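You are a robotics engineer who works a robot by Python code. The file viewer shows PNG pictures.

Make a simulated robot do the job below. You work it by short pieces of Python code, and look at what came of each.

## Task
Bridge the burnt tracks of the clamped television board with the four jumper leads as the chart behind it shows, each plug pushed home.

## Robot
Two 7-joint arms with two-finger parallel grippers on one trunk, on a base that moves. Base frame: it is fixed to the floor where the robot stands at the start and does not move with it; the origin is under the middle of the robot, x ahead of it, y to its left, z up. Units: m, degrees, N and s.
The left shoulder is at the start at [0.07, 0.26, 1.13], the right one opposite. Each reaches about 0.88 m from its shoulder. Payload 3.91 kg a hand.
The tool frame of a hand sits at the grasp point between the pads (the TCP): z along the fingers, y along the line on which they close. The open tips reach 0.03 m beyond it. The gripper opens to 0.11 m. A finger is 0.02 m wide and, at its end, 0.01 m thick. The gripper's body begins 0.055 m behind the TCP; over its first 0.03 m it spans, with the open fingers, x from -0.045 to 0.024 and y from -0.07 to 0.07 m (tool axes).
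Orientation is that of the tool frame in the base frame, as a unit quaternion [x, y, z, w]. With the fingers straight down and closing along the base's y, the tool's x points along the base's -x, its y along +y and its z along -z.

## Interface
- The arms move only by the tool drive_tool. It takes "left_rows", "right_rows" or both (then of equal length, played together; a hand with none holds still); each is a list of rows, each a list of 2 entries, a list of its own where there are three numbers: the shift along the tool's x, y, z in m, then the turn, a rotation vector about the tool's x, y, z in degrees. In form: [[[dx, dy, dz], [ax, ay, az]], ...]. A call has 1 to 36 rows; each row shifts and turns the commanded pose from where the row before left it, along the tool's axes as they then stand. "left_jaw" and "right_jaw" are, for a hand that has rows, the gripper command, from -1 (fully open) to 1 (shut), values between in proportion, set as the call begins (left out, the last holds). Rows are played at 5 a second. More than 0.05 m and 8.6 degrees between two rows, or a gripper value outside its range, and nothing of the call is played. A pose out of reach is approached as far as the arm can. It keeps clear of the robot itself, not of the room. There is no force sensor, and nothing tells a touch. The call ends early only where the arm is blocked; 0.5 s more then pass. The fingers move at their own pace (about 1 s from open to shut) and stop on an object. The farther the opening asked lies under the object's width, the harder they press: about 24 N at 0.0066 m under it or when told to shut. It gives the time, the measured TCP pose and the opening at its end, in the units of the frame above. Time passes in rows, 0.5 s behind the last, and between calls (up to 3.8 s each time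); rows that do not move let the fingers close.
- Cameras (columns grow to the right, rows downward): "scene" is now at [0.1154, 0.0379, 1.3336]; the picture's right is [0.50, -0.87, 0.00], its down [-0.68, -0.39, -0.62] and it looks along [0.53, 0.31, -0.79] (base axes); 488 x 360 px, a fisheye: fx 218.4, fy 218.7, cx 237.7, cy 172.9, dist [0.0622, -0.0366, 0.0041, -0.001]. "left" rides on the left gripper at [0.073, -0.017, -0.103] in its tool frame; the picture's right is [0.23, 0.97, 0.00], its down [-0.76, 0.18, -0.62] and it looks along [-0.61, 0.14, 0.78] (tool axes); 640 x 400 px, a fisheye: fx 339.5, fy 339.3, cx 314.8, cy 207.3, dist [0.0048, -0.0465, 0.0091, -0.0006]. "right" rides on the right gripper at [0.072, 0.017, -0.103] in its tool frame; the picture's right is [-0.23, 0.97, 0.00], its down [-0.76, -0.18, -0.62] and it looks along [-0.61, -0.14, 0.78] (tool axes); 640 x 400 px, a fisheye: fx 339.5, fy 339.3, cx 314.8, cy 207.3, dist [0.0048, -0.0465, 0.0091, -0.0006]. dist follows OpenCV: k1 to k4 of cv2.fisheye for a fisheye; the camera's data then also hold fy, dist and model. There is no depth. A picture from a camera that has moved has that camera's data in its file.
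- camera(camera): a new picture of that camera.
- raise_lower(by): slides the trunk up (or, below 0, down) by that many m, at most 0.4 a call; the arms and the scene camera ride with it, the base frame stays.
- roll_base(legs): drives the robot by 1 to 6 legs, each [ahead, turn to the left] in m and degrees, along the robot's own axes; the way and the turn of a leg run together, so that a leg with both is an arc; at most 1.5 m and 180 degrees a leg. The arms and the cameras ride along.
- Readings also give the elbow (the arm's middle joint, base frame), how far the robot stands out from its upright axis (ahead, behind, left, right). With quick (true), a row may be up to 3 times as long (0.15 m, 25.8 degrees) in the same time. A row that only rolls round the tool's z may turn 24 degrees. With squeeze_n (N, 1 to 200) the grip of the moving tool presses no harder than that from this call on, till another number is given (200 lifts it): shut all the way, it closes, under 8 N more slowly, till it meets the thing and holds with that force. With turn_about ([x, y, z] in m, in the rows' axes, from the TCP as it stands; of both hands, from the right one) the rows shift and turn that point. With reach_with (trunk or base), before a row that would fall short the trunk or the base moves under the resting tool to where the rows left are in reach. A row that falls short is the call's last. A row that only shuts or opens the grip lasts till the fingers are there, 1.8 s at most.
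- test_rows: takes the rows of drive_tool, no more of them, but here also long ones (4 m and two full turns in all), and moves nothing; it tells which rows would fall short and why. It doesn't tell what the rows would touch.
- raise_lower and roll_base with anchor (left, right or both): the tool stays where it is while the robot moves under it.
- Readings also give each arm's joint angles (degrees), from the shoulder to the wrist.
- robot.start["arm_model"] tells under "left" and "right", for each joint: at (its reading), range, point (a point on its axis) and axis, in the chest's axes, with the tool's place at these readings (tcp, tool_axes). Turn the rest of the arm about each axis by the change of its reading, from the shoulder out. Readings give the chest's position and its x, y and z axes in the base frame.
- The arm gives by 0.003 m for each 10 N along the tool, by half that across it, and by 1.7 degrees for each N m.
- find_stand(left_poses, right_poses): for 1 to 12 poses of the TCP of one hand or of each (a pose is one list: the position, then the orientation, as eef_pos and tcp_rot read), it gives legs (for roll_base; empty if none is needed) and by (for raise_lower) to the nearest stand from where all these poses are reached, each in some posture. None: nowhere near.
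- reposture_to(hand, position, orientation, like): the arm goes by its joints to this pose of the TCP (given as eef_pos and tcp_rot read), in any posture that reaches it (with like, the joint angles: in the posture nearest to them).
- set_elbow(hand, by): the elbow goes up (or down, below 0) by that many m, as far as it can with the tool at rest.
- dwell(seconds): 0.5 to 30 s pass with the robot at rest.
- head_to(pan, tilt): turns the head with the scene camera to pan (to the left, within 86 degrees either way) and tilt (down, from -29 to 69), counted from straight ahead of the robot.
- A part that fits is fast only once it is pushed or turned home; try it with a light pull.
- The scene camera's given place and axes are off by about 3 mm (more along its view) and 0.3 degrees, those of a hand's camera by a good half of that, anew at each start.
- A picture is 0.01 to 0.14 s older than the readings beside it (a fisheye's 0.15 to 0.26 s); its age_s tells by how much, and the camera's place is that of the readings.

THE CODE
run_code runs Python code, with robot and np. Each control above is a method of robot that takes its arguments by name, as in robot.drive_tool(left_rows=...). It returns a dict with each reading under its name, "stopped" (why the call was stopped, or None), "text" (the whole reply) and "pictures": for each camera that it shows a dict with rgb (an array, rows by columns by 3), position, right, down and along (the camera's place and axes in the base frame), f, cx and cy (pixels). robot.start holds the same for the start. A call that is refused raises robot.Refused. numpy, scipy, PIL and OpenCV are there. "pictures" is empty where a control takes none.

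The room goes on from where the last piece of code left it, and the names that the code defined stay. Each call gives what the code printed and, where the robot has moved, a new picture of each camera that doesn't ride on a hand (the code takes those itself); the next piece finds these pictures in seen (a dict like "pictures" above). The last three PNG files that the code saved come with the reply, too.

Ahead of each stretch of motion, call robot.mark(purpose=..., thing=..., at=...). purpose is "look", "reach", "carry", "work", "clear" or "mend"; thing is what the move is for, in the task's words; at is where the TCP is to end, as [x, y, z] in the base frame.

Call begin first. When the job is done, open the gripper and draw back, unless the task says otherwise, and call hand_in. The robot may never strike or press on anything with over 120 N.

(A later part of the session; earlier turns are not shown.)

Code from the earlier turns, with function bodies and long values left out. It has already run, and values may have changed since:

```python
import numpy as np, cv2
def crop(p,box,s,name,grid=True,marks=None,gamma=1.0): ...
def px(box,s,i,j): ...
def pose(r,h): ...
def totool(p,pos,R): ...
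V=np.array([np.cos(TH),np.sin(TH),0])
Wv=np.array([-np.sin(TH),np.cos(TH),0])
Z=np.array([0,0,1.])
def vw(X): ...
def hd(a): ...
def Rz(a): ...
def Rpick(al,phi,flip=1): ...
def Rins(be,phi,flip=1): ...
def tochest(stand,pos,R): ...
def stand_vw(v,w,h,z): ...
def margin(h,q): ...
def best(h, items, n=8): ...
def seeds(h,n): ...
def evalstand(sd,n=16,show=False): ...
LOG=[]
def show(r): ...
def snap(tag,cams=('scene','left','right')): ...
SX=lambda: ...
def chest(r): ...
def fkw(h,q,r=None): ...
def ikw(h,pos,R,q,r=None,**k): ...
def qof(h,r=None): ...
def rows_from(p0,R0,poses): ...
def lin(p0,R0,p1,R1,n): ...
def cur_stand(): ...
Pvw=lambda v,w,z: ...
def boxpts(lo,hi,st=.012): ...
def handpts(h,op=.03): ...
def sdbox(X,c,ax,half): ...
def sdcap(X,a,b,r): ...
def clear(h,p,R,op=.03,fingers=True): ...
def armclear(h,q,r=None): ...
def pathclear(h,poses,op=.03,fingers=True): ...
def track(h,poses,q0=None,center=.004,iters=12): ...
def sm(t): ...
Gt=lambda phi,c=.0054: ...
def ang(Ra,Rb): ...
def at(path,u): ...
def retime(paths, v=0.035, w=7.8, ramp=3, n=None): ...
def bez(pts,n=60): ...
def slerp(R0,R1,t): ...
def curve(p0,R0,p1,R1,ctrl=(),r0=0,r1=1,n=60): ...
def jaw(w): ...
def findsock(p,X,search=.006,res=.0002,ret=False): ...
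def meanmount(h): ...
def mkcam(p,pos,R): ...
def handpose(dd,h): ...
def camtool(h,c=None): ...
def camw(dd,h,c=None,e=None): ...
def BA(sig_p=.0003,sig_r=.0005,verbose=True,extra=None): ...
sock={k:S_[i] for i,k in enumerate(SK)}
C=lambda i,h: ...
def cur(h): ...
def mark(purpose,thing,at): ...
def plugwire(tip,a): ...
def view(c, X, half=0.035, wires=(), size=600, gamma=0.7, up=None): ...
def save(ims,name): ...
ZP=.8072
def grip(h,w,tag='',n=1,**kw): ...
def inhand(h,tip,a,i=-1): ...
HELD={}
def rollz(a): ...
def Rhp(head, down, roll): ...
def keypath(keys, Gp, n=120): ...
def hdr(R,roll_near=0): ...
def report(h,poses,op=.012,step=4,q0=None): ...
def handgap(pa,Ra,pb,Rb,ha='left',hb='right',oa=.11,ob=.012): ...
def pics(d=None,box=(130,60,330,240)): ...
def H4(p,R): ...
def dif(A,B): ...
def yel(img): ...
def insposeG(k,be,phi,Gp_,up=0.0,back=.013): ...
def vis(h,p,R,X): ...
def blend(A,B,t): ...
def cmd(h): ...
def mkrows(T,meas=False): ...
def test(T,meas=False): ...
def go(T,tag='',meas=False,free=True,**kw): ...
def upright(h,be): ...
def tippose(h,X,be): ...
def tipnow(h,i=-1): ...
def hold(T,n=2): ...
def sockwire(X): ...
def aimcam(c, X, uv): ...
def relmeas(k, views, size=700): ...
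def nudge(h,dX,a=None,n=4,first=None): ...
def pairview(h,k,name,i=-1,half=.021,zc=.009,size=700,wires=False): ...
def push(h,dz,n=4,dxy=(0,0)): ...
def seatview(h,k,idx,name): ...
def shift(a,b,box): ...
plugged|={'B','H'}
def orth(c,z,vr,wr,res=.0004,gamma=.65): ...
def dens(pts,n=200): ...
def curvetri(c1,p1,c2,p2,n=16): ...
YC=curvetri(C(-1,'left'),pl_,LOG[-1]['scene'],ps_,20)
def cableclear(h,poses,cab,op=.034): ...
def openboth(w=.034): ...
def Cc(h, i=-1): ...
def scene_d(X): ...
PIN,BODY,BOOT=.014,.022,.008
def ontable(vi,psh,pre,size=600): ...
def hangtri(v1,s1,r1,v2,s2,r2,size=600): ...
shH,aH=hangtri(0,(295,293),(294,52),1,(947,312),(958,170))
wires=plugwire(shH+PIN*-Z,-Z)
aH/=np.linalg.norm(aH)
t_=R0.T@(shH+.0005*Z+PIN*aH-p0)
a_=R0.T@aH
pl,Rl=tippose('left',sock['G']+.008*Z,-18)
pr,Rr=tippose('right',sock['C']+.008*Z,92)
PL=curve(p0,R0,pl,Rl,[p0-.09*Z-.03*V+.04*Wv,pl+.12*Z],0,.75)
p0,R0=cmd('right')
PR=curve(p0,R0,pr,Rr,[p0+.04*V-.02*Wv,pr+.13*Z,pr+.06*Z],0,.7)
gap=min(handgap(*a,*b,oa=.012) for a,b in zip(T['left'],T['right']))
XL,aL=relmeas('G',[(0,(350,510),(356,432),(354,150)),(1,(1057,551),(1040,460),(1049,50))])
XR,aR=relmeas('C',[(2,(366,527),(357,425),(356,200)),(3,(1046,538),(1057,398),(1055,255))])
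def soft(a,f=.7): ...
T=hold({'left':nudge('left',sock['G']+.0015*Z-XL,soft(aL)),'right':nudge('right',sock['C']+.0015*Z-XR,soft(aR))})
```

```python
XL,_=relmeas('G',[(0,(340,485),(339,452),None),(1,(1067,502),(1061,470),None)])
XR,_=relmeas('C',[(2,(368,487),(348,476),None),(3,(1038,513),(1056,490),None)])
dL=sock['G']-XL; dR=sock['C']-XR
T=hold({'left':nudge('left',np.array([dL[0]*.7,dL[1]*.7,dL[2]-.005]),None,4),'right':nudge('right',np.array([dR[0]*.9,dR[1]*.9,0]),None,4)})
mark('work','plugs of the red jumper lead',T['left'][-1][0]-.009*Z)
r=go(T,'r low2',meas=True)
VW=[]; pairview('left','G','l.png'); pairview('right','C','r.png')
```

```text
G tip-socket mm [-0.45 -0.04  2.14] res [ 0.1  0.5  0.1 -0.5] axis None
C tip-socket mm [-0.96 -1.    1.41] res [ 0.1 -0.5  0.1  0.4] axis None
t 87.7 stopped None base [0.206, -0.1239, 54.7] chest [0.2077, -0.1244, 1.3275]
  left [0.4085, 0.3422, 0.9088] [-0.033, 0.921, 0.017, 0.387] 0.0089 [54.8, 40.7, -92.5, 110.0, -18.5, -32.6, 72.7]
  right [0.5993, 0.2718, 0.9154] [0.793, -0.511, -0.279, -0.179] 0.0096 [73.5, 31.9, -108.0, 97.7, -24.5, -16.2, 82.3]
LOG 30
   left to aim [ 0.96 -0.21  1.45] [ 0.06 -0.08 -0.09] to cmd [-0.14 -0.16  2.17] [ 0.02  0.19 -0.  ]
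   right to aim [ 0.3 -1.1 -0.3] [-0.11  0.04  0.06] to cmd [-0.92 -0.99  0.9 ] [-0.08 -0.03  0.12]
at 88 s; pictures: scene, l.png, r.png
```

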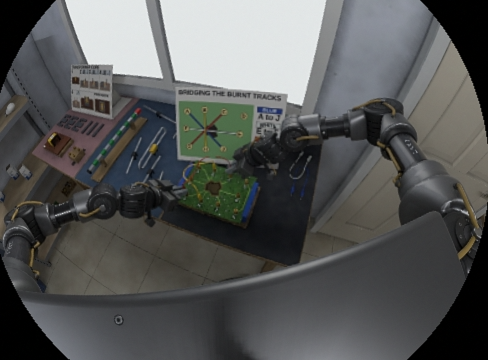

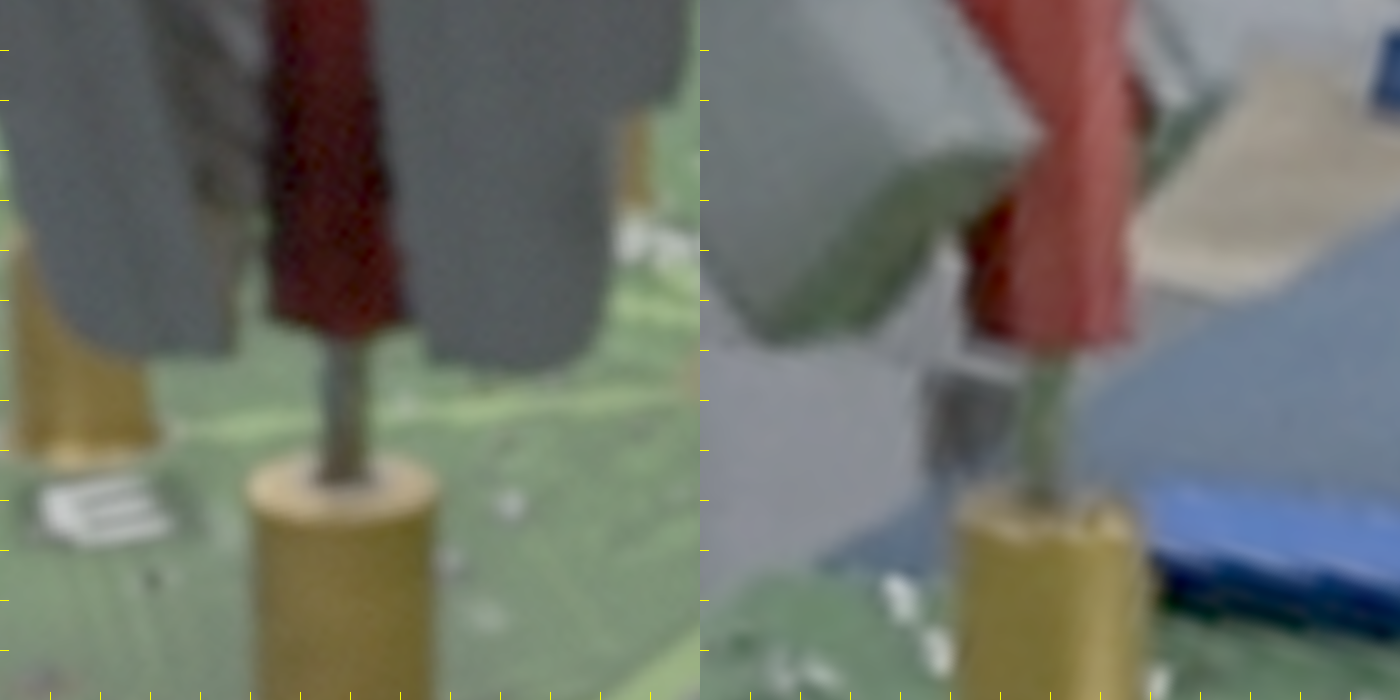

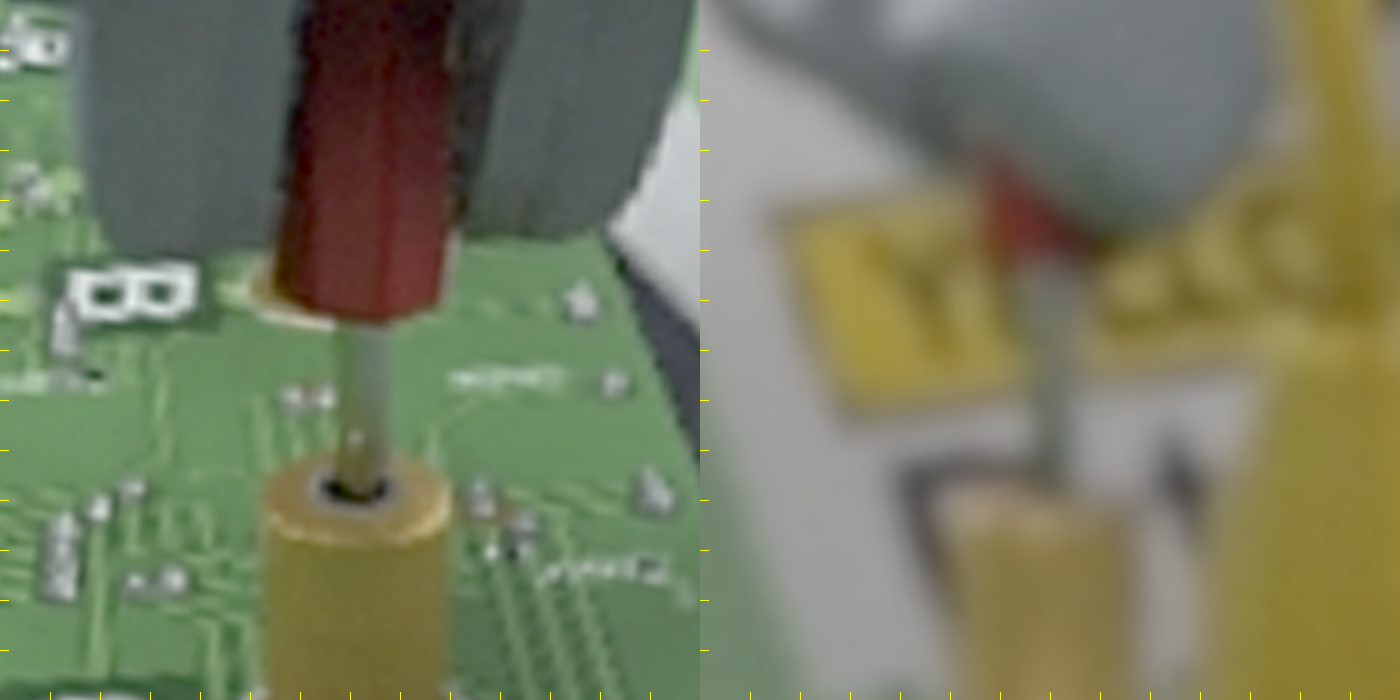

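```python
XR,_=relmeas('C',[(2,(357,490),(361,489),None),(3,(1040,503),(1051,487),None)])
dR=(sock['C']-XR)*np.array([.8,.8,0])
p0,R0=cur('right'); PRr=[(p0+dR*.7,R0),(p0+dR-.001*Z,R0),(p0+dR-.003*Z,R0),(p0+dR-.005*Z,R0),(p0+dR-.0065*Z,R0)]
T=hold({'left':push('left',.004,5),'right':PRr})
r=go(T,'r in1',meas=True)
VW=[]; pairview('left','G','l.png'); pairview('right','C','r.png')
```

```text
C tip-socket mm [ 0.5  -0.74  0.74] res [ 0.1 -0.4  0.1  0.3] axis None
t 89.2 stopped None base [0.206, -0.1239, 54.7] chest [0.2081, -0.1242, 1.3292]
  left [0.4079, 0.3414, 0.9033] [-0.033, 0.92, 0.019, 0.39] 0.0089 [54.1, 40.6, -92.5, 109.4, -17.3, -32.3, 71.5]
  right [0.5982, 0.2711, 0.9106] [0.793, -0.51, -0.28, -0.178] 0.0096 [72.8, 31.6, -108.0, 96.8, -24.0, -15.8, 81.6]
LOG 31
   left to aim [-1.01 -0.07  0.26] [-0.01 -0.22 -0.03] to cmd [-1.17 -0.22  2.43] [ 0.01 -0.03 -0.03]
   right to aim [ 1.87 -1.18  2.74] [0.03 0.11 0.03] to cmd [ 0.95 -2.18  3.64] [-0.04  0.08  0.15]
at 89 s; pictures: scene, l.png, r.png
```

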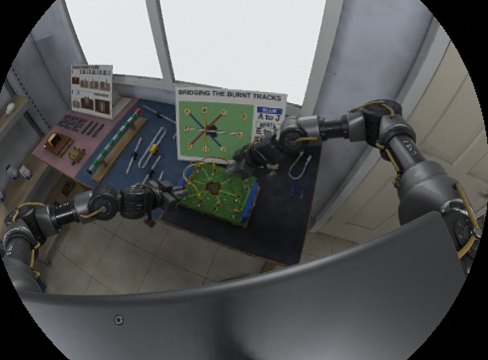

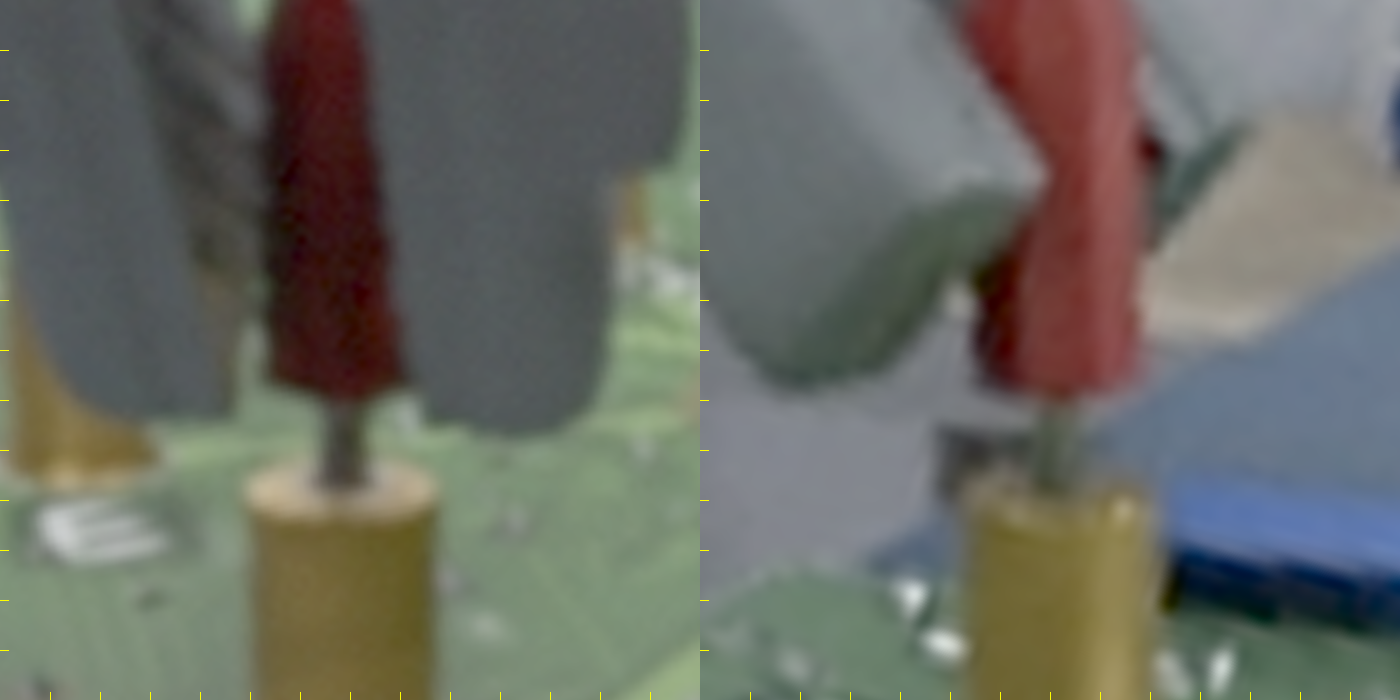

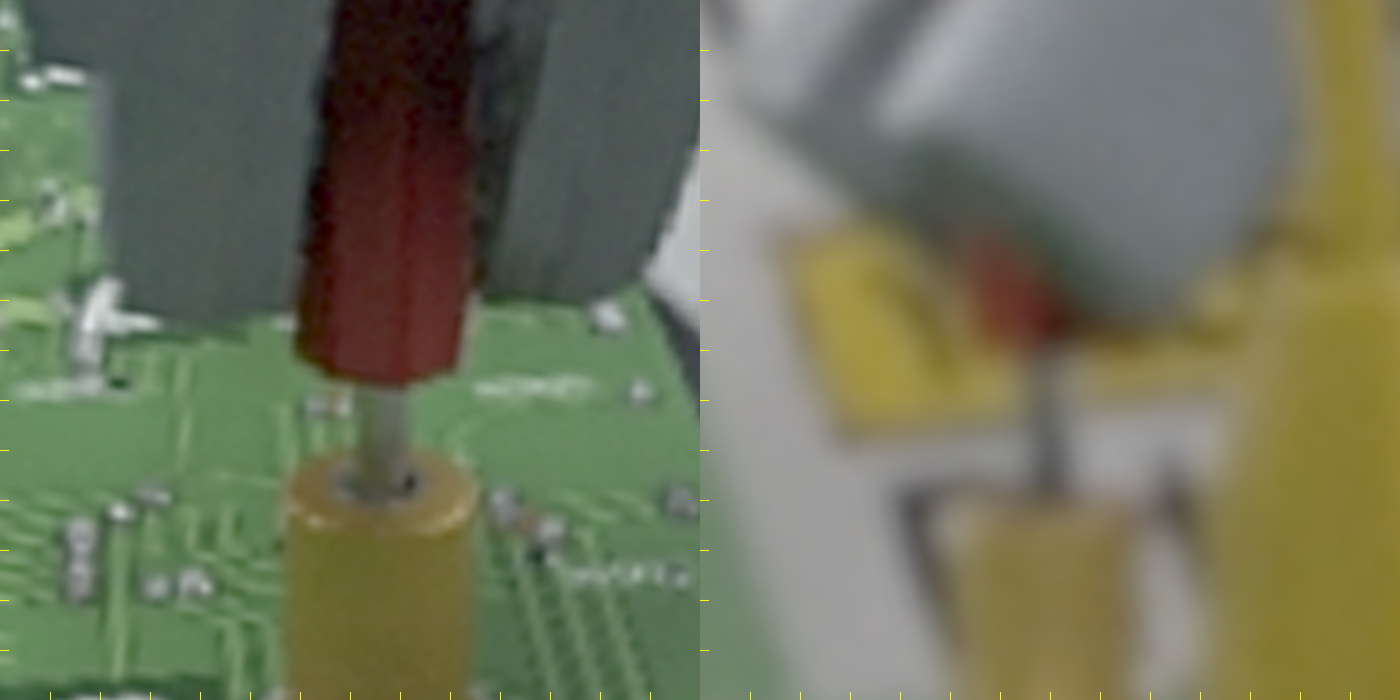

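```python
T=hold({'left':push('left',.0118,6),'right':push('right',.0152,6)})
r=go(T,'r in2',meas=True)
VW=[]; pairview('left','G','l.png',half=.03,zc=.006); pairview('right','C','r.png',half=.03,zc=.006)
```

```text
t 90.9 stopped None base [0.206, -0.1239, 54.7] chest [0.2044, -0.1271, 1.3289]
  left [0.4081, 0.3413, 0.8971] [-0.034, 0.919, 0.019, 0.392] 0.0089 [52.9, 40.3, -92.6, 107.9, -15.6, -31.4, 69.8]
  right [0.5981, 0.2713, 0.9006] [0.793, -0.509, -0.281, -0.183] 0.0096 [71.9, 31.1, -109.0, 95.1, -22.0, -15.3, 80.4]
LOG 32
   left to aim [ 0.68 -0.98  5.45] [ 0.16 -0.41  0.12] to cmd [-0.49 -1.2   7.88] [ 0.17 -0.43  0.09]
   right to aim [ 0.48 -0.42  5.79] [ 0.46 -0.08 -0.01] to cmd [ 1.4  -2.61  9.42] [0.41 0.   0.13]
at 91 s; pictures: scene, l.png, r.png
```

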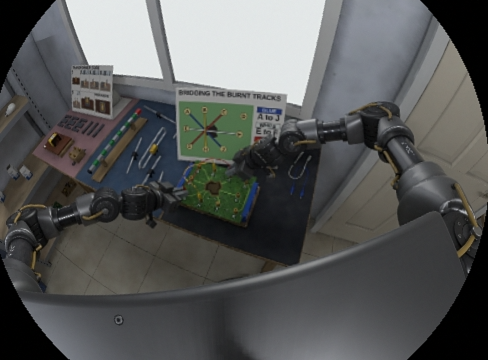

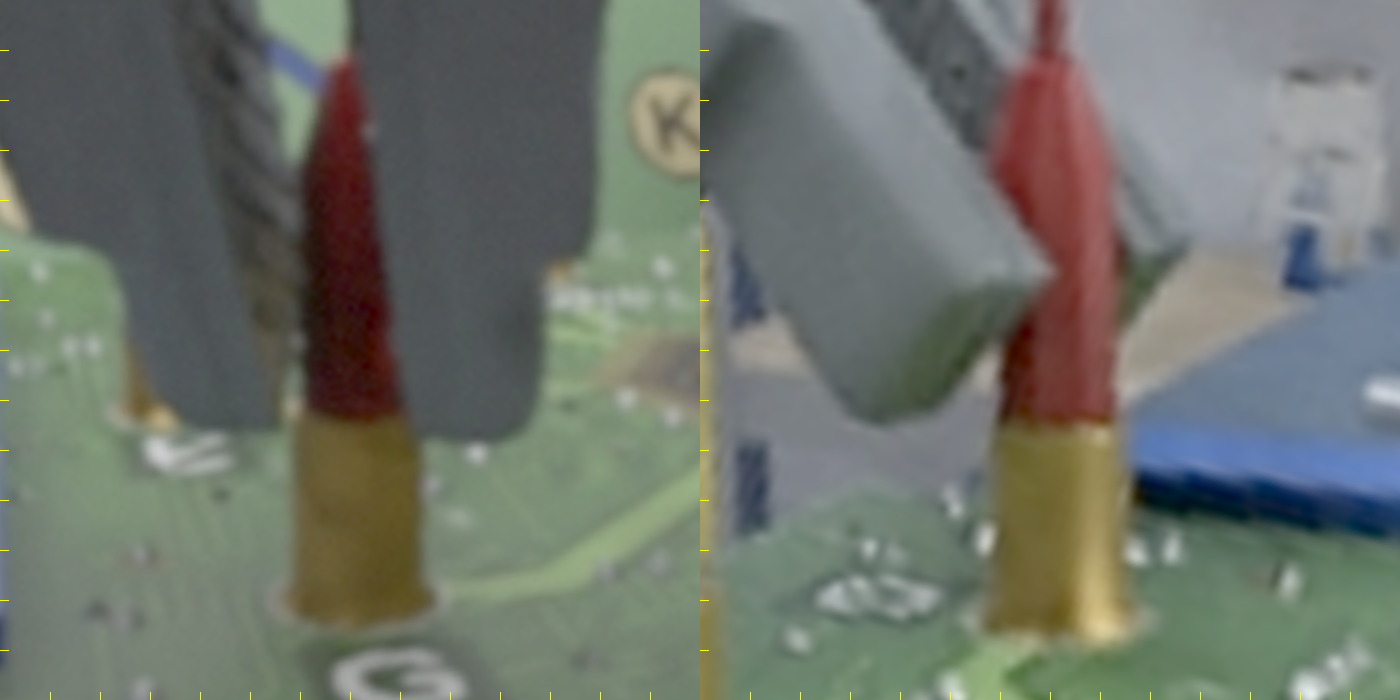

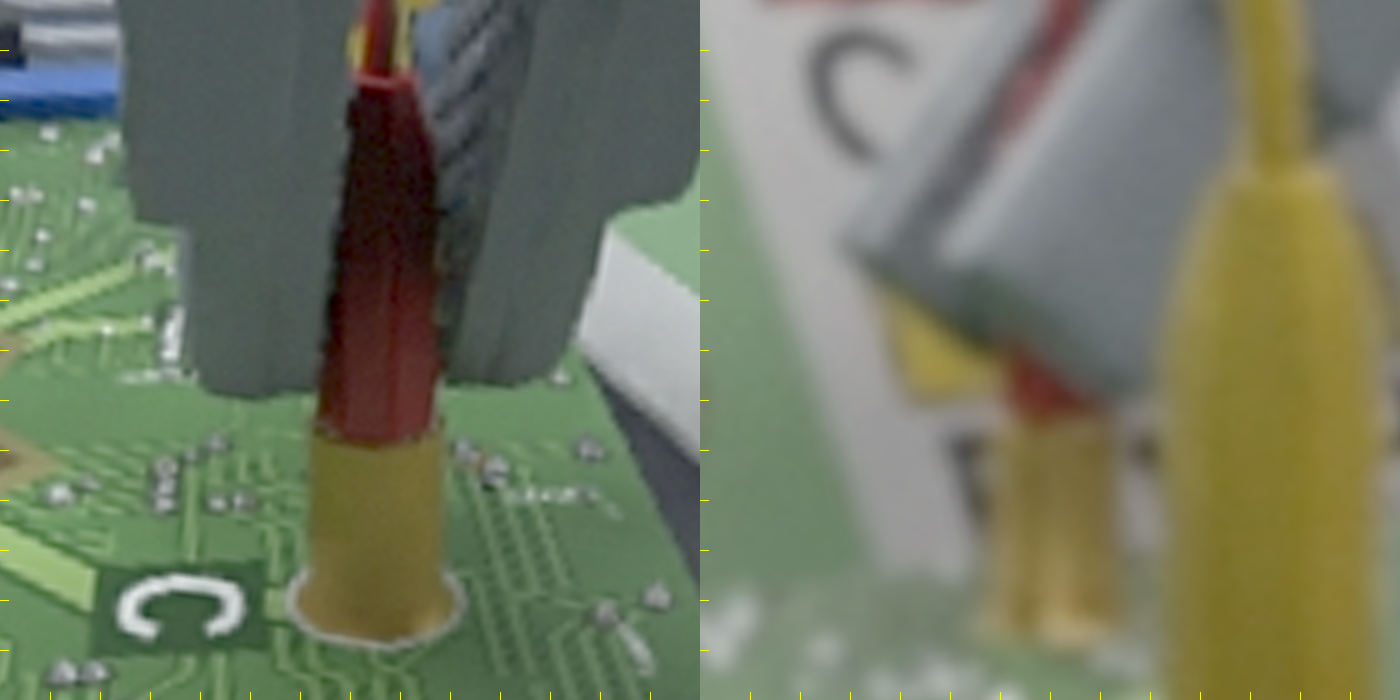

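```python
T=hold({'left':push('left',-.008,4),'right':push('right',-.008,4)})
r=go(T,'r pull',meas=True)
VW=[]; pairview('left','G','l.png',half=.03,zc=.006); pairview('right','C','r.png',half=.03,zc=.006)
crop(LOG[-1]['scene'],(150,140,270,235),10,'s.png',gamma=.7)
```

```text
t 92.2 stopped None base [0.2059, -0.1239, 54.7] chest [0.2091, -0.1241, 1.3277]
  left [0.4086, 0.3417, 0.8975] [-0.033, 0.922, 0.017, 0.385] 0.0089 [53.5, 40.3, -92.4, 108.4, -17.4, -31.7, 71.1]
  right [0.5977, 0.2704, 0.9007] [0.794, -0.51, -0.278, -0.178] 0.0096 [72.2, 31.0, -108.8, 95.5, -23.2, -15.5, 81.2]
LOG 33
   left to aim [ 0.42  1.15 -8.08] [-0.27  0.82 -0.21] to cmd [-0.13 -0.07 -0.2 ] [-0.1   0.39 -0.12]
   right to aim [ -0.24   2.59 -10.38] [-0.82  0.02  0.02] to cmd [ 1.16 -0.08 -0.95] [-0.41  0.02  0.15]
at 92 s; pictures: scene, l.png, r.png, s.png
```

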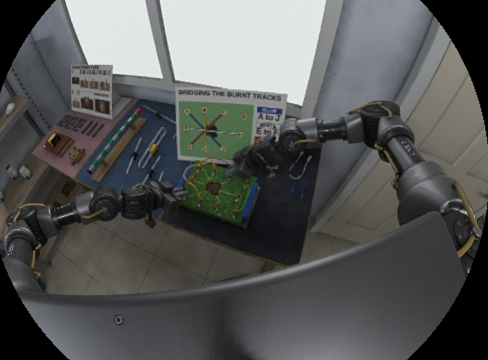

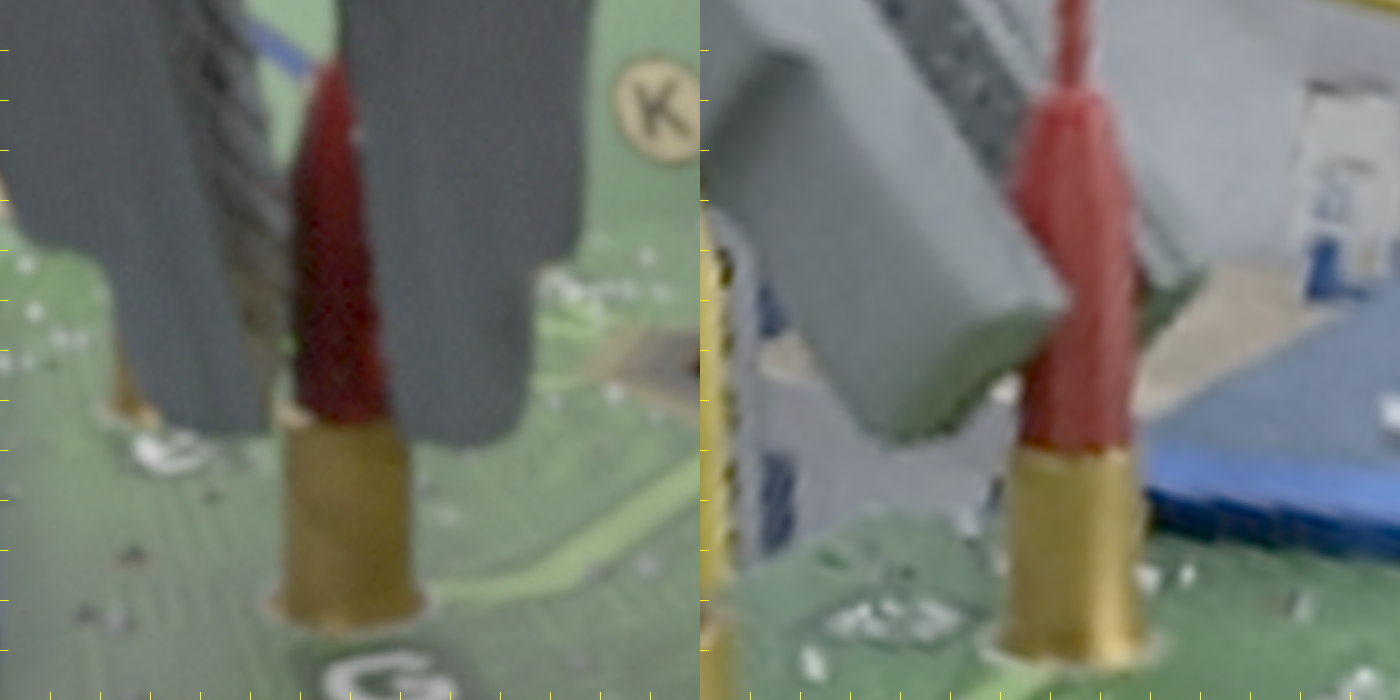

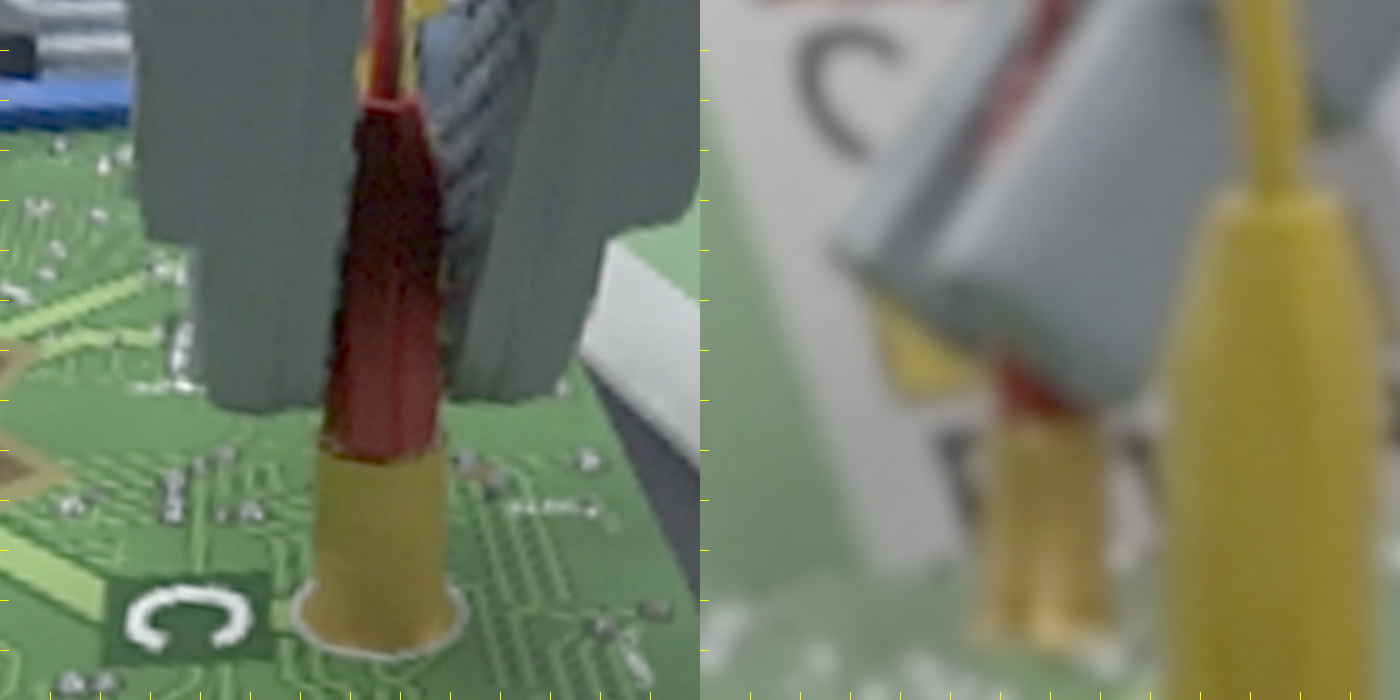

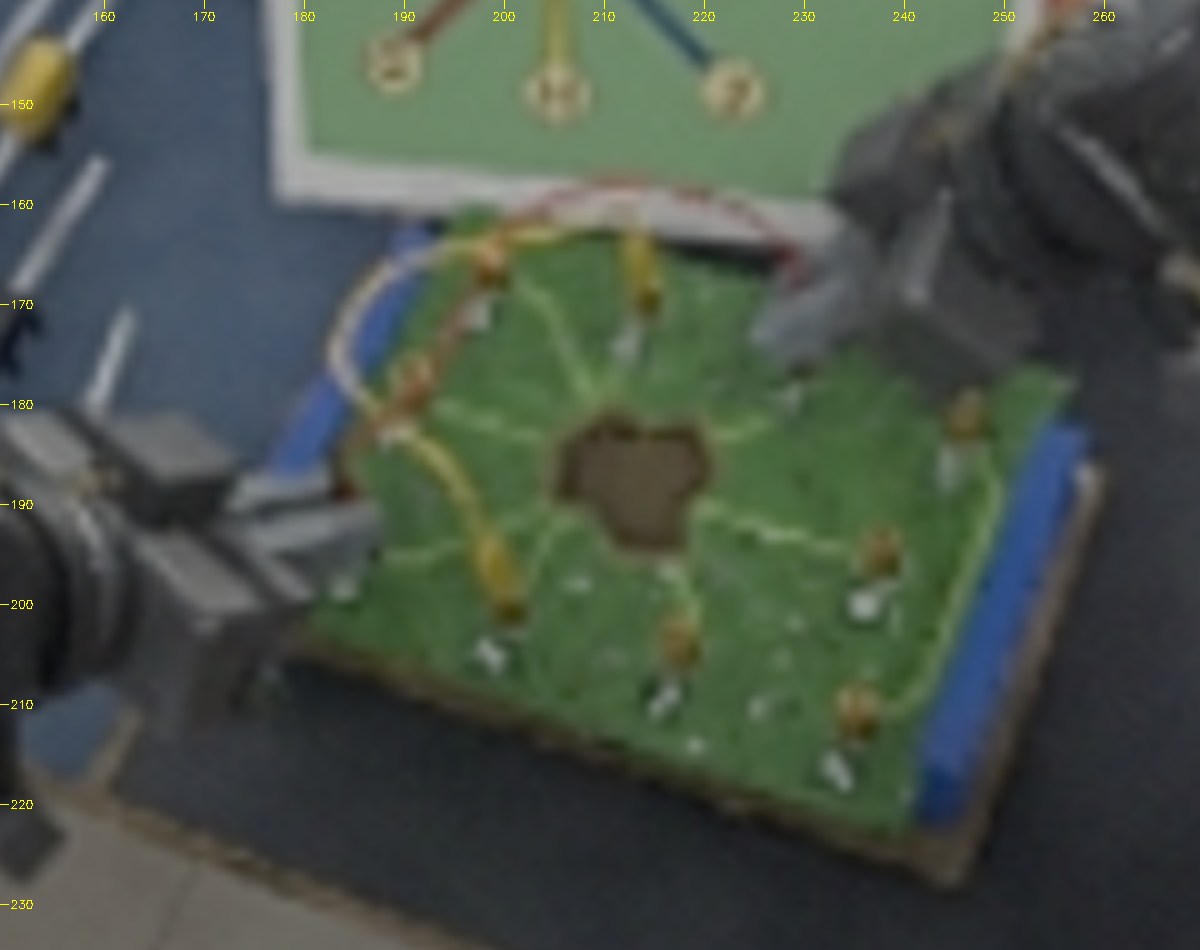

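```python
plugged|={'C','G'}
save([orth(C(1,'right'),ZP,(.66,.96),(-.30,-.10)),orth(C(0,'right'),ZP,(.66,.96),(-.30,-.10)),orth(LOG[-1]['scene'],ZP,(.66,.96),(-.30,-.10))],'r.png')
sd=cur_stand()
for name,G in [('b1',Pvw(.708,-.24,ZP)),('b2',Pvw(.708,-.198,ZP))]:
  for phi in [30,35,40,45]:
    items=[]
    for he in [180,190,200]:
        R=Rpick(he,phi); items.append((sd,G-R@Gt(phi),R))
    m,q=best('right',items,40); print(name,phi,m.round(0),q.round(0).tolist(),clear('right',*items[2][1:],.034)['chart'],armclear('right',np.radians(q[2:3])))
```

```text
b1 30 [11. 13. 19.] [[78.0, 4.0, 135.0, 67.0, 73.0, 16.0, -108.0], [67.0, 40.0, -102.0, 65.0, -68.0, 23.0, 159.0], [72.0, 36.0, -114.0, 64.0, -65.0, 28.0, 153.0]] 0.071 {'table': 0.137, 'board': 0.204, 'chart': 0.094, 'wall': 0.121, 'rods': 0.471, 'sock': 0.232}
b1 35 [11. 16. 18.] [[62.0, 41.0, -95.0, 60.0, -71.0, 27.0, 161.0], [69.0, 36.0, -110.0, 58.0, -67.0, 34.0, 156.0], [72.0, 31.0, -120.0, 56.0, -66.0, 39.0, 149.0]] 0.068 {'table': 0.128, 'board': 0.208, 'chart': 0.082, 'wall': 0.113, 'rods': 0.469, 'sock': 0.238}
b1 40 [14. 18. 17.] [[65.0, 38.0, -105.0, 53.0, -68.0, 39.0, 158.0], [70.0, 32.0, -119.0, 49.0, -66.0, 47.0, 152.0], [72.0, 25.0, -130.0, 45.0, -66.0, 53.0, 144.0]] 0.066 {'table': 0.117, 'board': 0.212, 'chart': 0.065, 'wall': 0.098, 'rods': 0.456, 'sock': 0.243}
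b1 45 [18. 16.  3.] [[66.0, 33.0, -116.0, 44.0, -66.0, 54.0, 154.0], [69.0, 26.0, -131.0, 39.0, -63.0, 64.0, 149.0], [71.0, 20.0, -144.0, 37.0, -59.0, 71.0, 145.0]] 0.065 {'table': 0.105, 'board': 0.209, 'chart': 0.055, 'wall': 0.084, 'rods': 0.443, 'sock': 0.233}
b2 30 [ 7. 12. 18.] [[60.0, 38.0, -85.0, 63.0, -74.0, 15.0, 165.0], [67.0, 34.0, -101.0, 60.0, -70.0, 23.0, 160.0], [72.0, 30.0, -114.0, 59.0, -66.0, 30.0, 154.0]] 0.037 {'table': 0.137, 'board': 0.177, 'chart': 0.056, 'wall': 0.126, 'rods': 0.432, 'sock': 0.204}
b2 35 [10. 15. 18.] [[63.0, 36.0, -94.0, 56.0, -72.0, 26.0, 162.0], [69.0, 31.0, -110.0, 53.0, -68.0, 35.0, 157.0], [72.0, 25.0, -121.0, 50.0, -66.0, 42.0, 150.0]] 0.031 {'table': 0.128, 'board': 0.182, 'chart': 0.047, 'wall': 0.114, 'rods': 0.429, 'sock': 0.21}
b2 40 [13. 17. 14.] [[65.0, 32.0, -104.0, 48.0, -70.0, 40.0, 159.0], [70.0, 25.0, -120.0, 43.0, -67.0, 50.0, 153.0], [72.0, 19.0, -133.0, 39.0, -64.0, 58.0, 147.0]] 0.027 {'table': 0.117, 'board': 0.186, 'chart': 0.033, 'wall': 0.098, 'rods': 0.417, 'sock': 0.215}
b2 45 [16. 13.  2.] [[67.0, 27.0, -116.0, 38.0, -67.0, 56.0, 156.0], [69.0, 20.0, -134.0, 34.0, -61.0, 68.0, 153.0], [54.0, 5.0, 5.0, 4.0, 63.0, -110.0, -41.0]] 0.024 {'table': 0.105, 'board': 0.139, 'chart': 0.02, 'wall': 0.084, 'rods': 0.382, 'sock': 0.163}
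at 92 s; pictures: r.png
```

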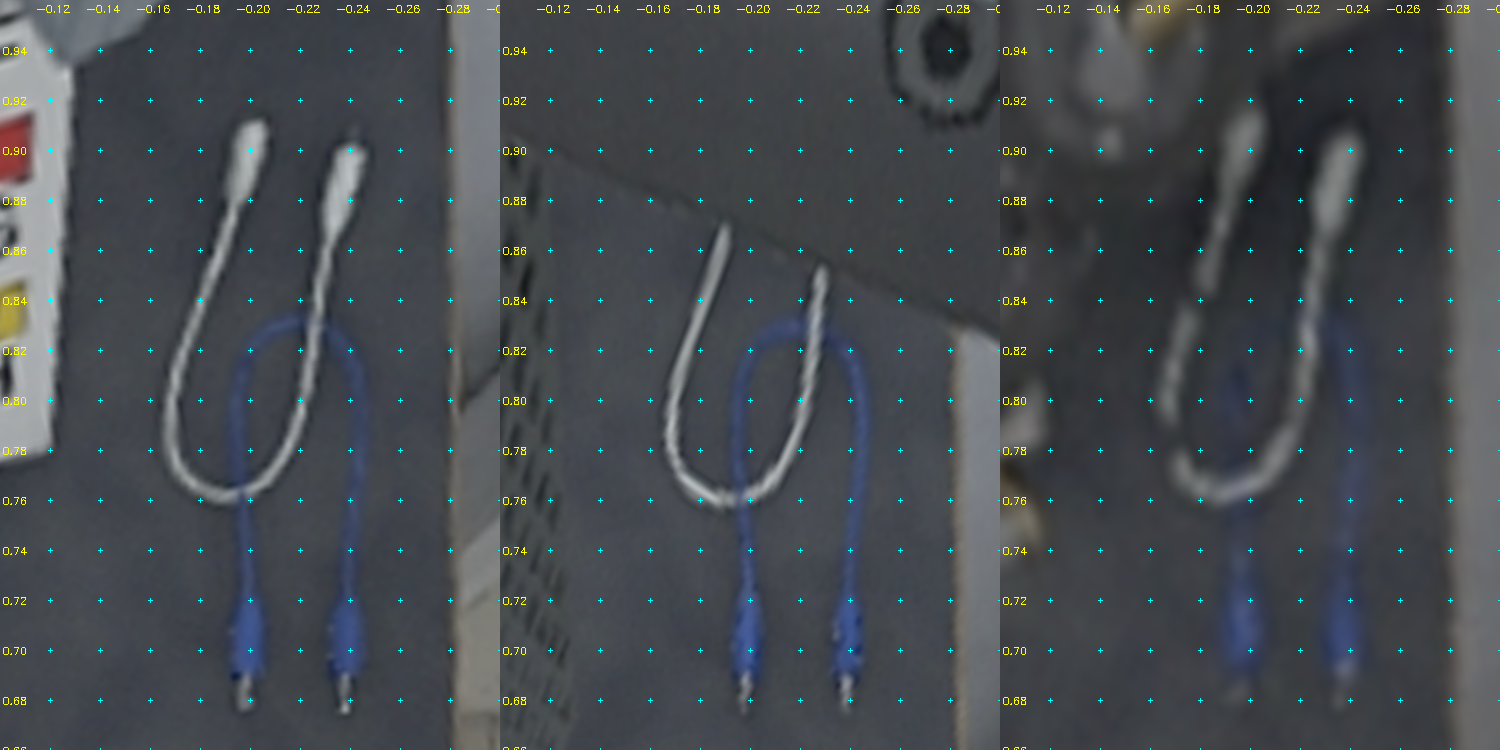

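```python
alb=200.3; shb=Pvw(.690,-.238,ZP); PHB=40; G40=Gt(PHB,.0055)
Rb=Rpick(alb,PHB); gpre=shb-.013*hd(alb)+.065*Z
qe,e=ikw('right',gpre-Rb@G40,Rb,np.radians([[72,25,-130,45,-66,53,144]]),center=.02); print(np.degrees(qe).round(0),e)
qs=np.array([qof('right')+(qe[0]-qof('right'))*t for t in np.linspace(0,1,9)]); p,R,_=fkw('right',qs); rl=180
for a,b_ in zip(p,R):
    h_=hdr(b_,rl); rl=h_[2]; g=a+b_@G40; print(vw(g),g[2].round(3),np.round(h_))
p0,R0=cmd('right'); g0=p0+R0@G40; h0=hdr(R0,180)
keysR=[(0,g0,*h0),(.14,g0-.05*R0[:,2],*h0),(.45,Pvw(.655,-.11,.975),142,62,232),(.78,Pvw(.69,-.22,.935),184,58,322),(1,gpre,alb,90-PHB,360)]
p0,R0=cmd('left'); g0=p0+R0@G40; h0=hdr(R0,-180); print(h0)
keysL=[(0,g0,*h0),(.14,g0-.05*R0[:,2],*h0),(.7,Pvw(.56,.23,1.07),-52,50,-180),(1,Pvw(.56,.23,1.07),-52,50,-180)]
T=hold(retime({'left':keypath(keysL,G40),'right':keypath(keysR,G40)},v=.025,w=8.3,ramp=2),2)
report('left',T['left'],.034); report('right',T['right'],.034,3); print(test(T))
print(cableclear('left',T['left'],YC))
```

```text
[[  80.   33. -125.   63.  -69.   46.  151.]] [2.17123253e-13]
[0.656 0.045] 0.884 [115.  52. 180.]
[0.665 0.011] 0.858 [123.  58. 196.]
[ 0.674 -0.028] 0.839 [135.  64. 216.]
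[ 0.682 -0.068] 0.827 [152.  67. 243.]
[ 0.689 -0.109] 0.822 [171.  67. 273.]
[ 0.694 -0.149] 0.825 [-174.   65.  301.]
[ 0.698 -0.184] 0.835 [-164.   61.  325.]
[ 0.701 -0.215] 0.851 [-160.   55.  344.]
[ 0.703 -0.238] 0.872 [-160.   50.  360.]
(np.float64(4.63782978031805), np.float64(44.1615294526036), np.float64(-179.5265233105149))
left n 23 err 0.0 margin 25.1
[[  53.   41.  -92.  109.  -17.  -32.   71.]
 [  61.   48.  -91.  119.  -27.  -28.   77.]
 [  78.   45.  -91.  103.  -45.    8.   65.]
 [  91.   34.  -99.   80.  -56.   35.   42.]
 [  93.   32. -103.   77.  -56.   39.   39.]
 [  94.   32. -104.   78.  -54.   39.   40.]
 [  94.   32. -105.   78.  -54.   40.   40.]]
{'table': 0.073, 'board': 0.013, 'chart': 0.191, 'wall': 0.386, 'rods': 0.088, 'sock': 0.01} {'table': 0.177, 'board': 0.154, 'chart': 0.272, 'wall': 0.419, 'rods': 0.167, 'sock': 0.138}
right n 23 err 0.0 margin 11.0
[[  72.   32. -108.   96.  -23.  -16.   81.]
 [  76.   39. -106.  107.  -29.  -17.   85.]
 [  83.   46. -105.  112.  -42.   -6.  103.]
 [  86.   51. -105.  111.  -51.    7.  119.]
 [  86.   53. -106.  104.  -57.   18.  131.]
 [  85.   50. -109.   93.  -64.   27.  143.]
 [  81.   40. -116.   73.  -71.   38.  149.]
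 [  79.   34. -121.   61.  -73.   44.  148.]
 [  79.   34. -121.   61.  -73.   44.  148.]]
{'table': 0.067, 'board': 0.015, 'chart': 0.08, 'wall': 0.102, 'rods': 0.217, 'sock': 0.008} {'table': 0.182, 'board': 0.134, 'chart': 0.087, 'wall': 0.093, 'rods': 0.359, 'sock': 0.13}
every row is in reach
[0.038, 0.042, 0.05, 0.049, 0.054, 0.063, 0.076, 0.089, 0.104, 0.118, 0.13, 0.14, 0.147, 0.151, 0.152, 0.152, 0.152, 0.152, 0.152, 0.152, 0.152, 0.152, 0.152]
at 92 s; pictures: scene
```

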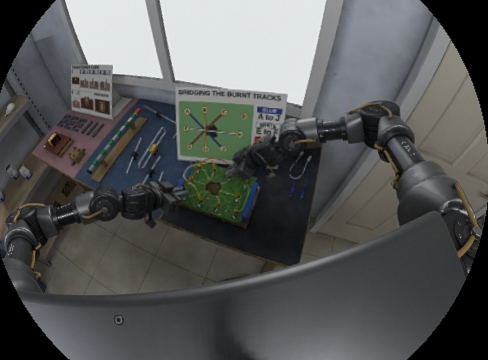

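```python
pe,Re=T['right'][-1]; tt=test({'right':T['right']+[(pe-.03*Z,Re),(pe-.066*Z,Re)]}); print(tt)
if 'every row' in tt:
    mark('clear','red jumper lead',T['left'][-1][0]); openboth()
    mark('reach','first plug of the blue jumper lead',pe-.065*Z)
    r=go(T,'b pre',left_jaw=jaw(.045)); pics()
```

```text
every row is in reach
t 93.1 stopped None base [0.206, -0.1238, 54.7] chest [0.2092, -0.1239, 1.3279]
  left [0.4094, 0.3422, 0.8979] [-0.032, 0.921, 0.019, 0.389] 0.034 [53.5, 40.3, -92.4, 108.5, -16.9, -31.9, 70.5]
  right [0.5982, 0.2737, 0.9035] [0.793, -0.509, -0.281, -0.182] 0.0336 [72.1, 31.2, -108.7, 95.7, -22.5, -15.8, 80.7]
t 98.1 stopped None base [0.206, -0.1239, 54.7] chest [0.2087, -0.1244, 1.3298]
  left [0.4183, 0.4436, 1.0863] [0.412, 0.844, -0.152, 0.308] 0.045 [92.2, 31.2, -100.9, 76.3, -58.0, 38.4, 37.2]
  right [0.752, 0.0496, 0.8953] [-0.166, 0.925, -0.06, -0.337] 0.0336 [78.7, 33.2, -121.6, 60.7, -72.1, 44.8, 148.0]
LOG 34
   left to aim [0.67 0.57 1.86] [-0.27  0.09  0.01] to cmd [0.67 0.57 1.86] [-0.27  0.09  0.01]
   right to aim [-0.4  -1.27 -1.29] [0.03 0.   0.22] to cmd [-0.4  -1.27 -1.29] [0.03 0.   0.22]
at 98 s; pictures: scene, r.png, l.png, s.png
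```

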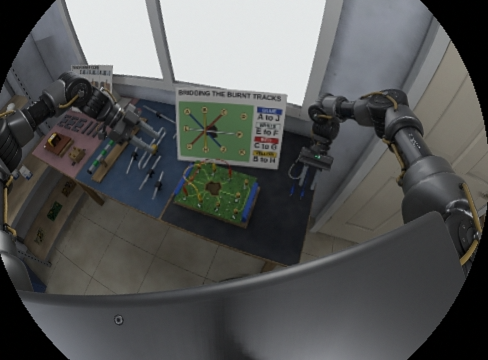

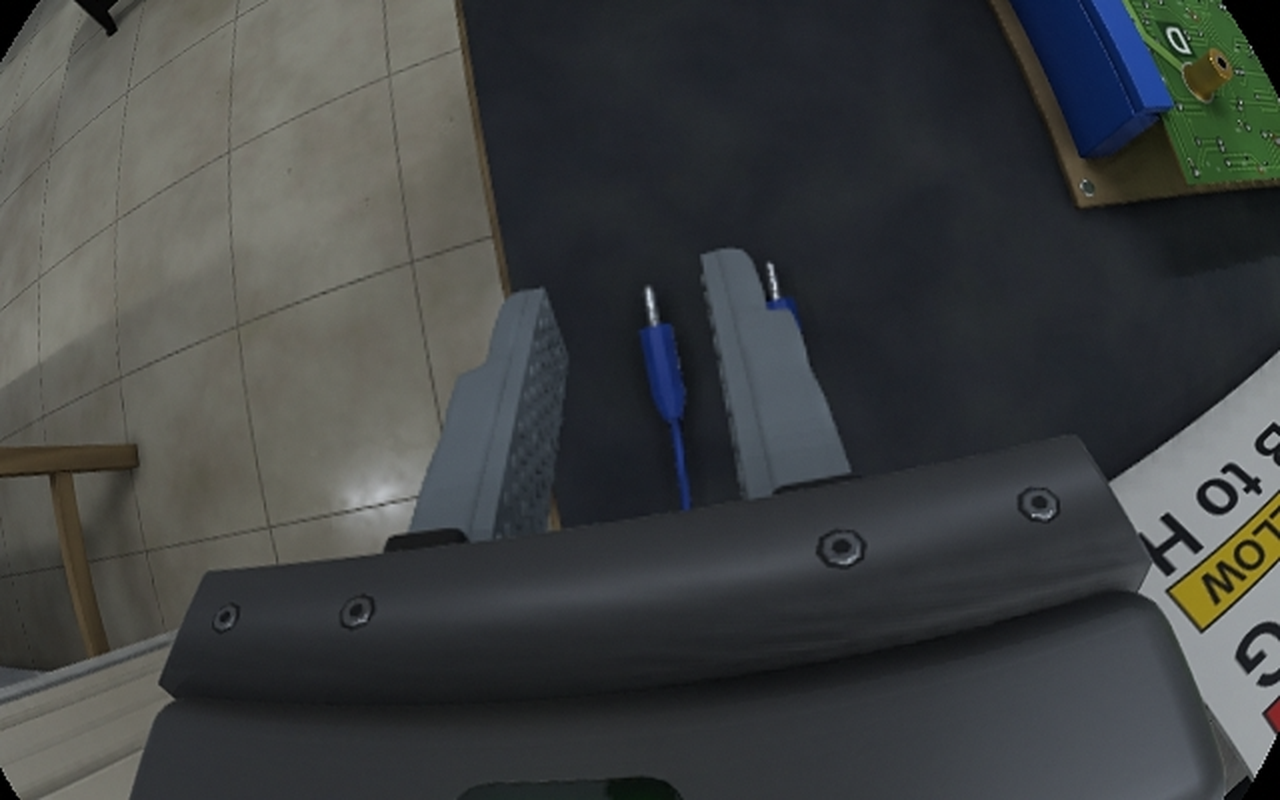

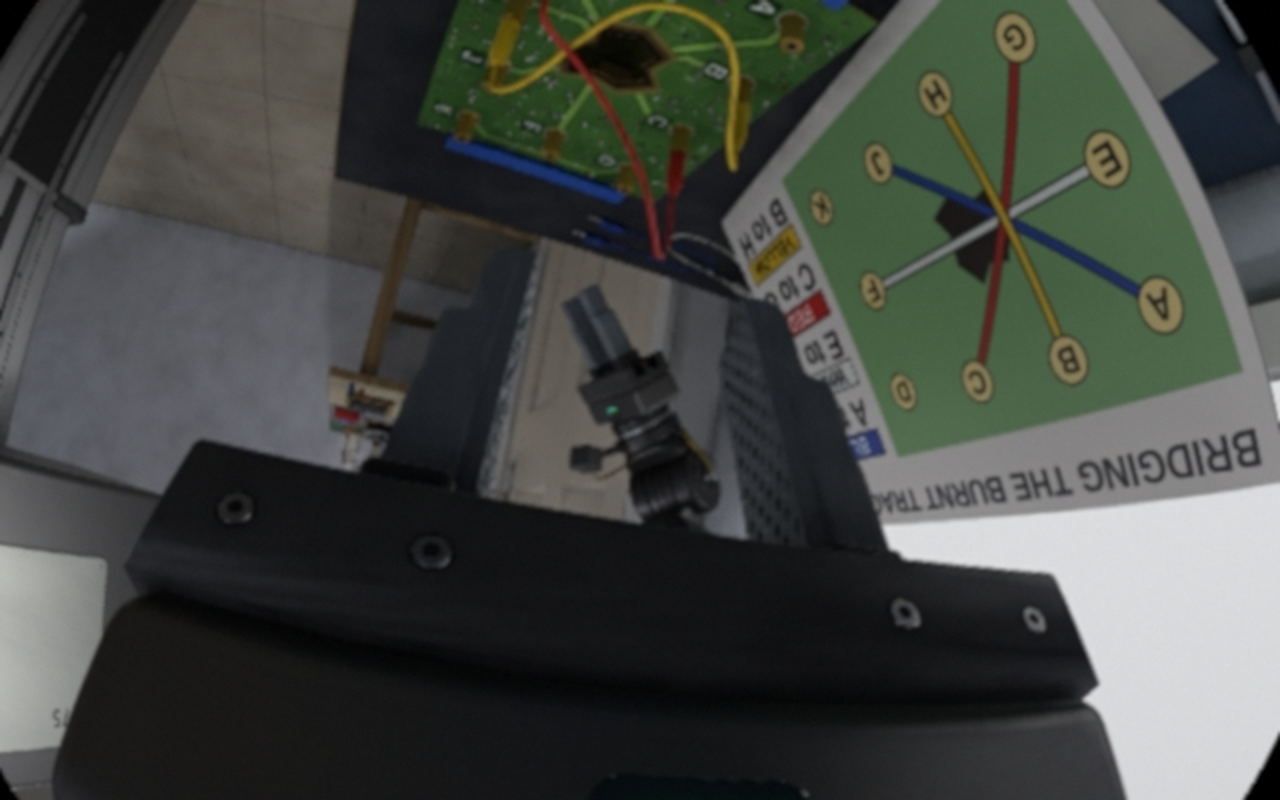

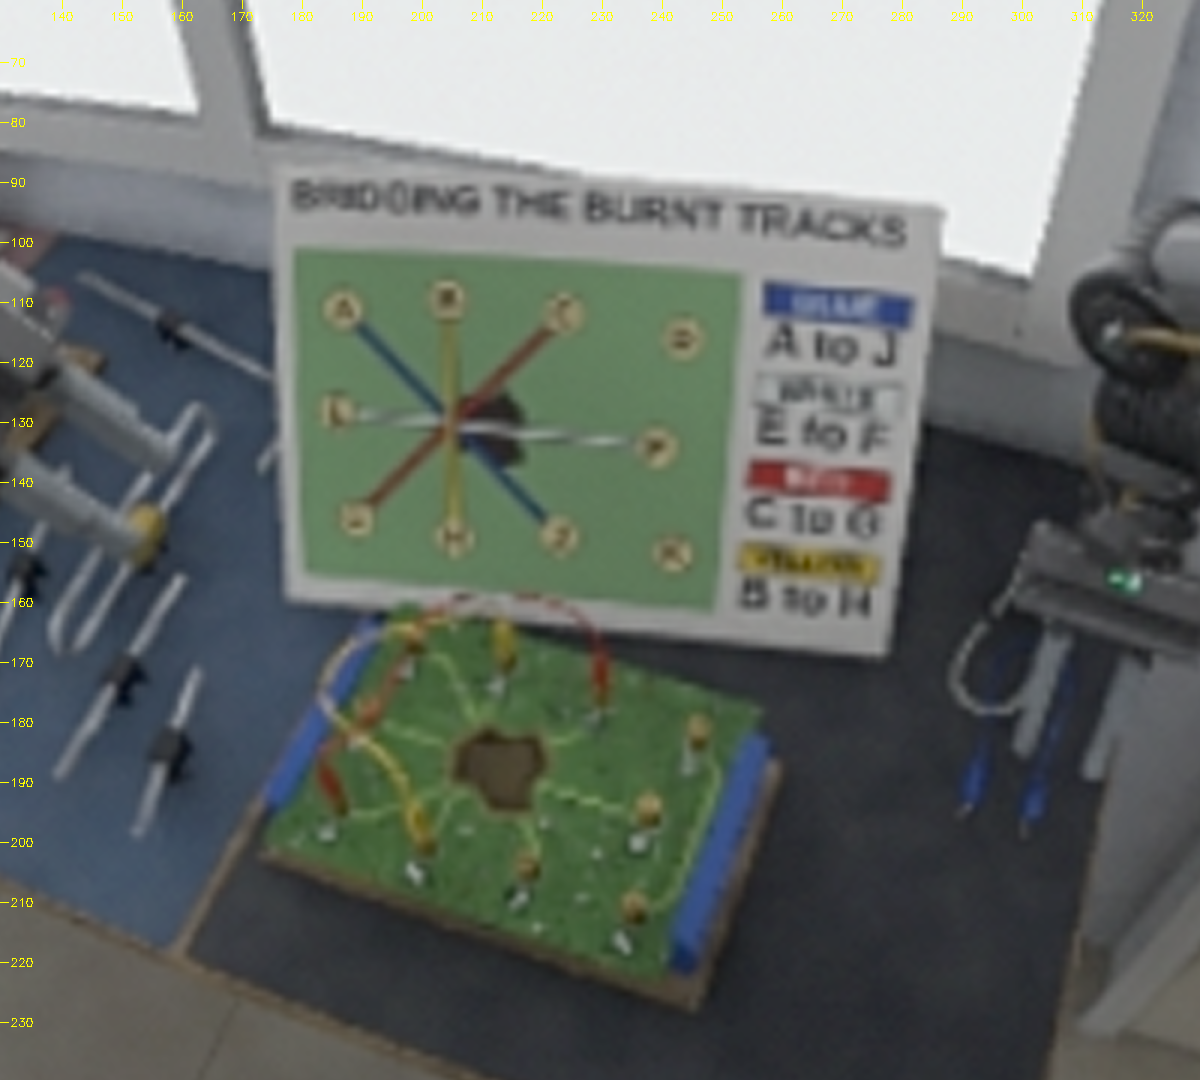

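```python
c=Cc('right')
VW=[]; save([view(c,shb-.006*hd(alb),.035,up=hd(alb),gamma=.55),view(c,shb-.006*hd(alb),.035,plugwire(shb+PIN*hd(alb),hd(alb)),up=hd(alb),gamma=.55)],'r.png')
pl_=[px((0,0),2,*q) for q in [(545,5),(550,30),(580,65),(615,120),(640,175),(652,225),(660,258),(670,235),(673,198)]]
ps_=[px((130,60),6,*q) for q in [(322,752),(370,715),(400,660),(440,610),(500,594),(550,600),(590,625),(601,660)]]
RC=curvetri(Cc('left'),pl_,LOG[-1]['scene'],ps_,14)
print(np.array([np.r_[vw(x),x[2]] for x in RC]).round(3))
```

```text
Traceback (most recent call last):
  File "code69", line 6, in <module>
    RC=curvetri(Cc('left'),pl_,LOG[-1]['scene'],ps_,14)
  File "code46", line 15, in curvetri
    t=np.linalg.lstsq(np.c_[d1[i],-d2[m[i]]],b,rcond=None)[0]; out.append(c1['position']+t[0]*d1[i])
                                      ~^^^
KeyError: np.int64(1)
at 98 s; pictures: r.png
```

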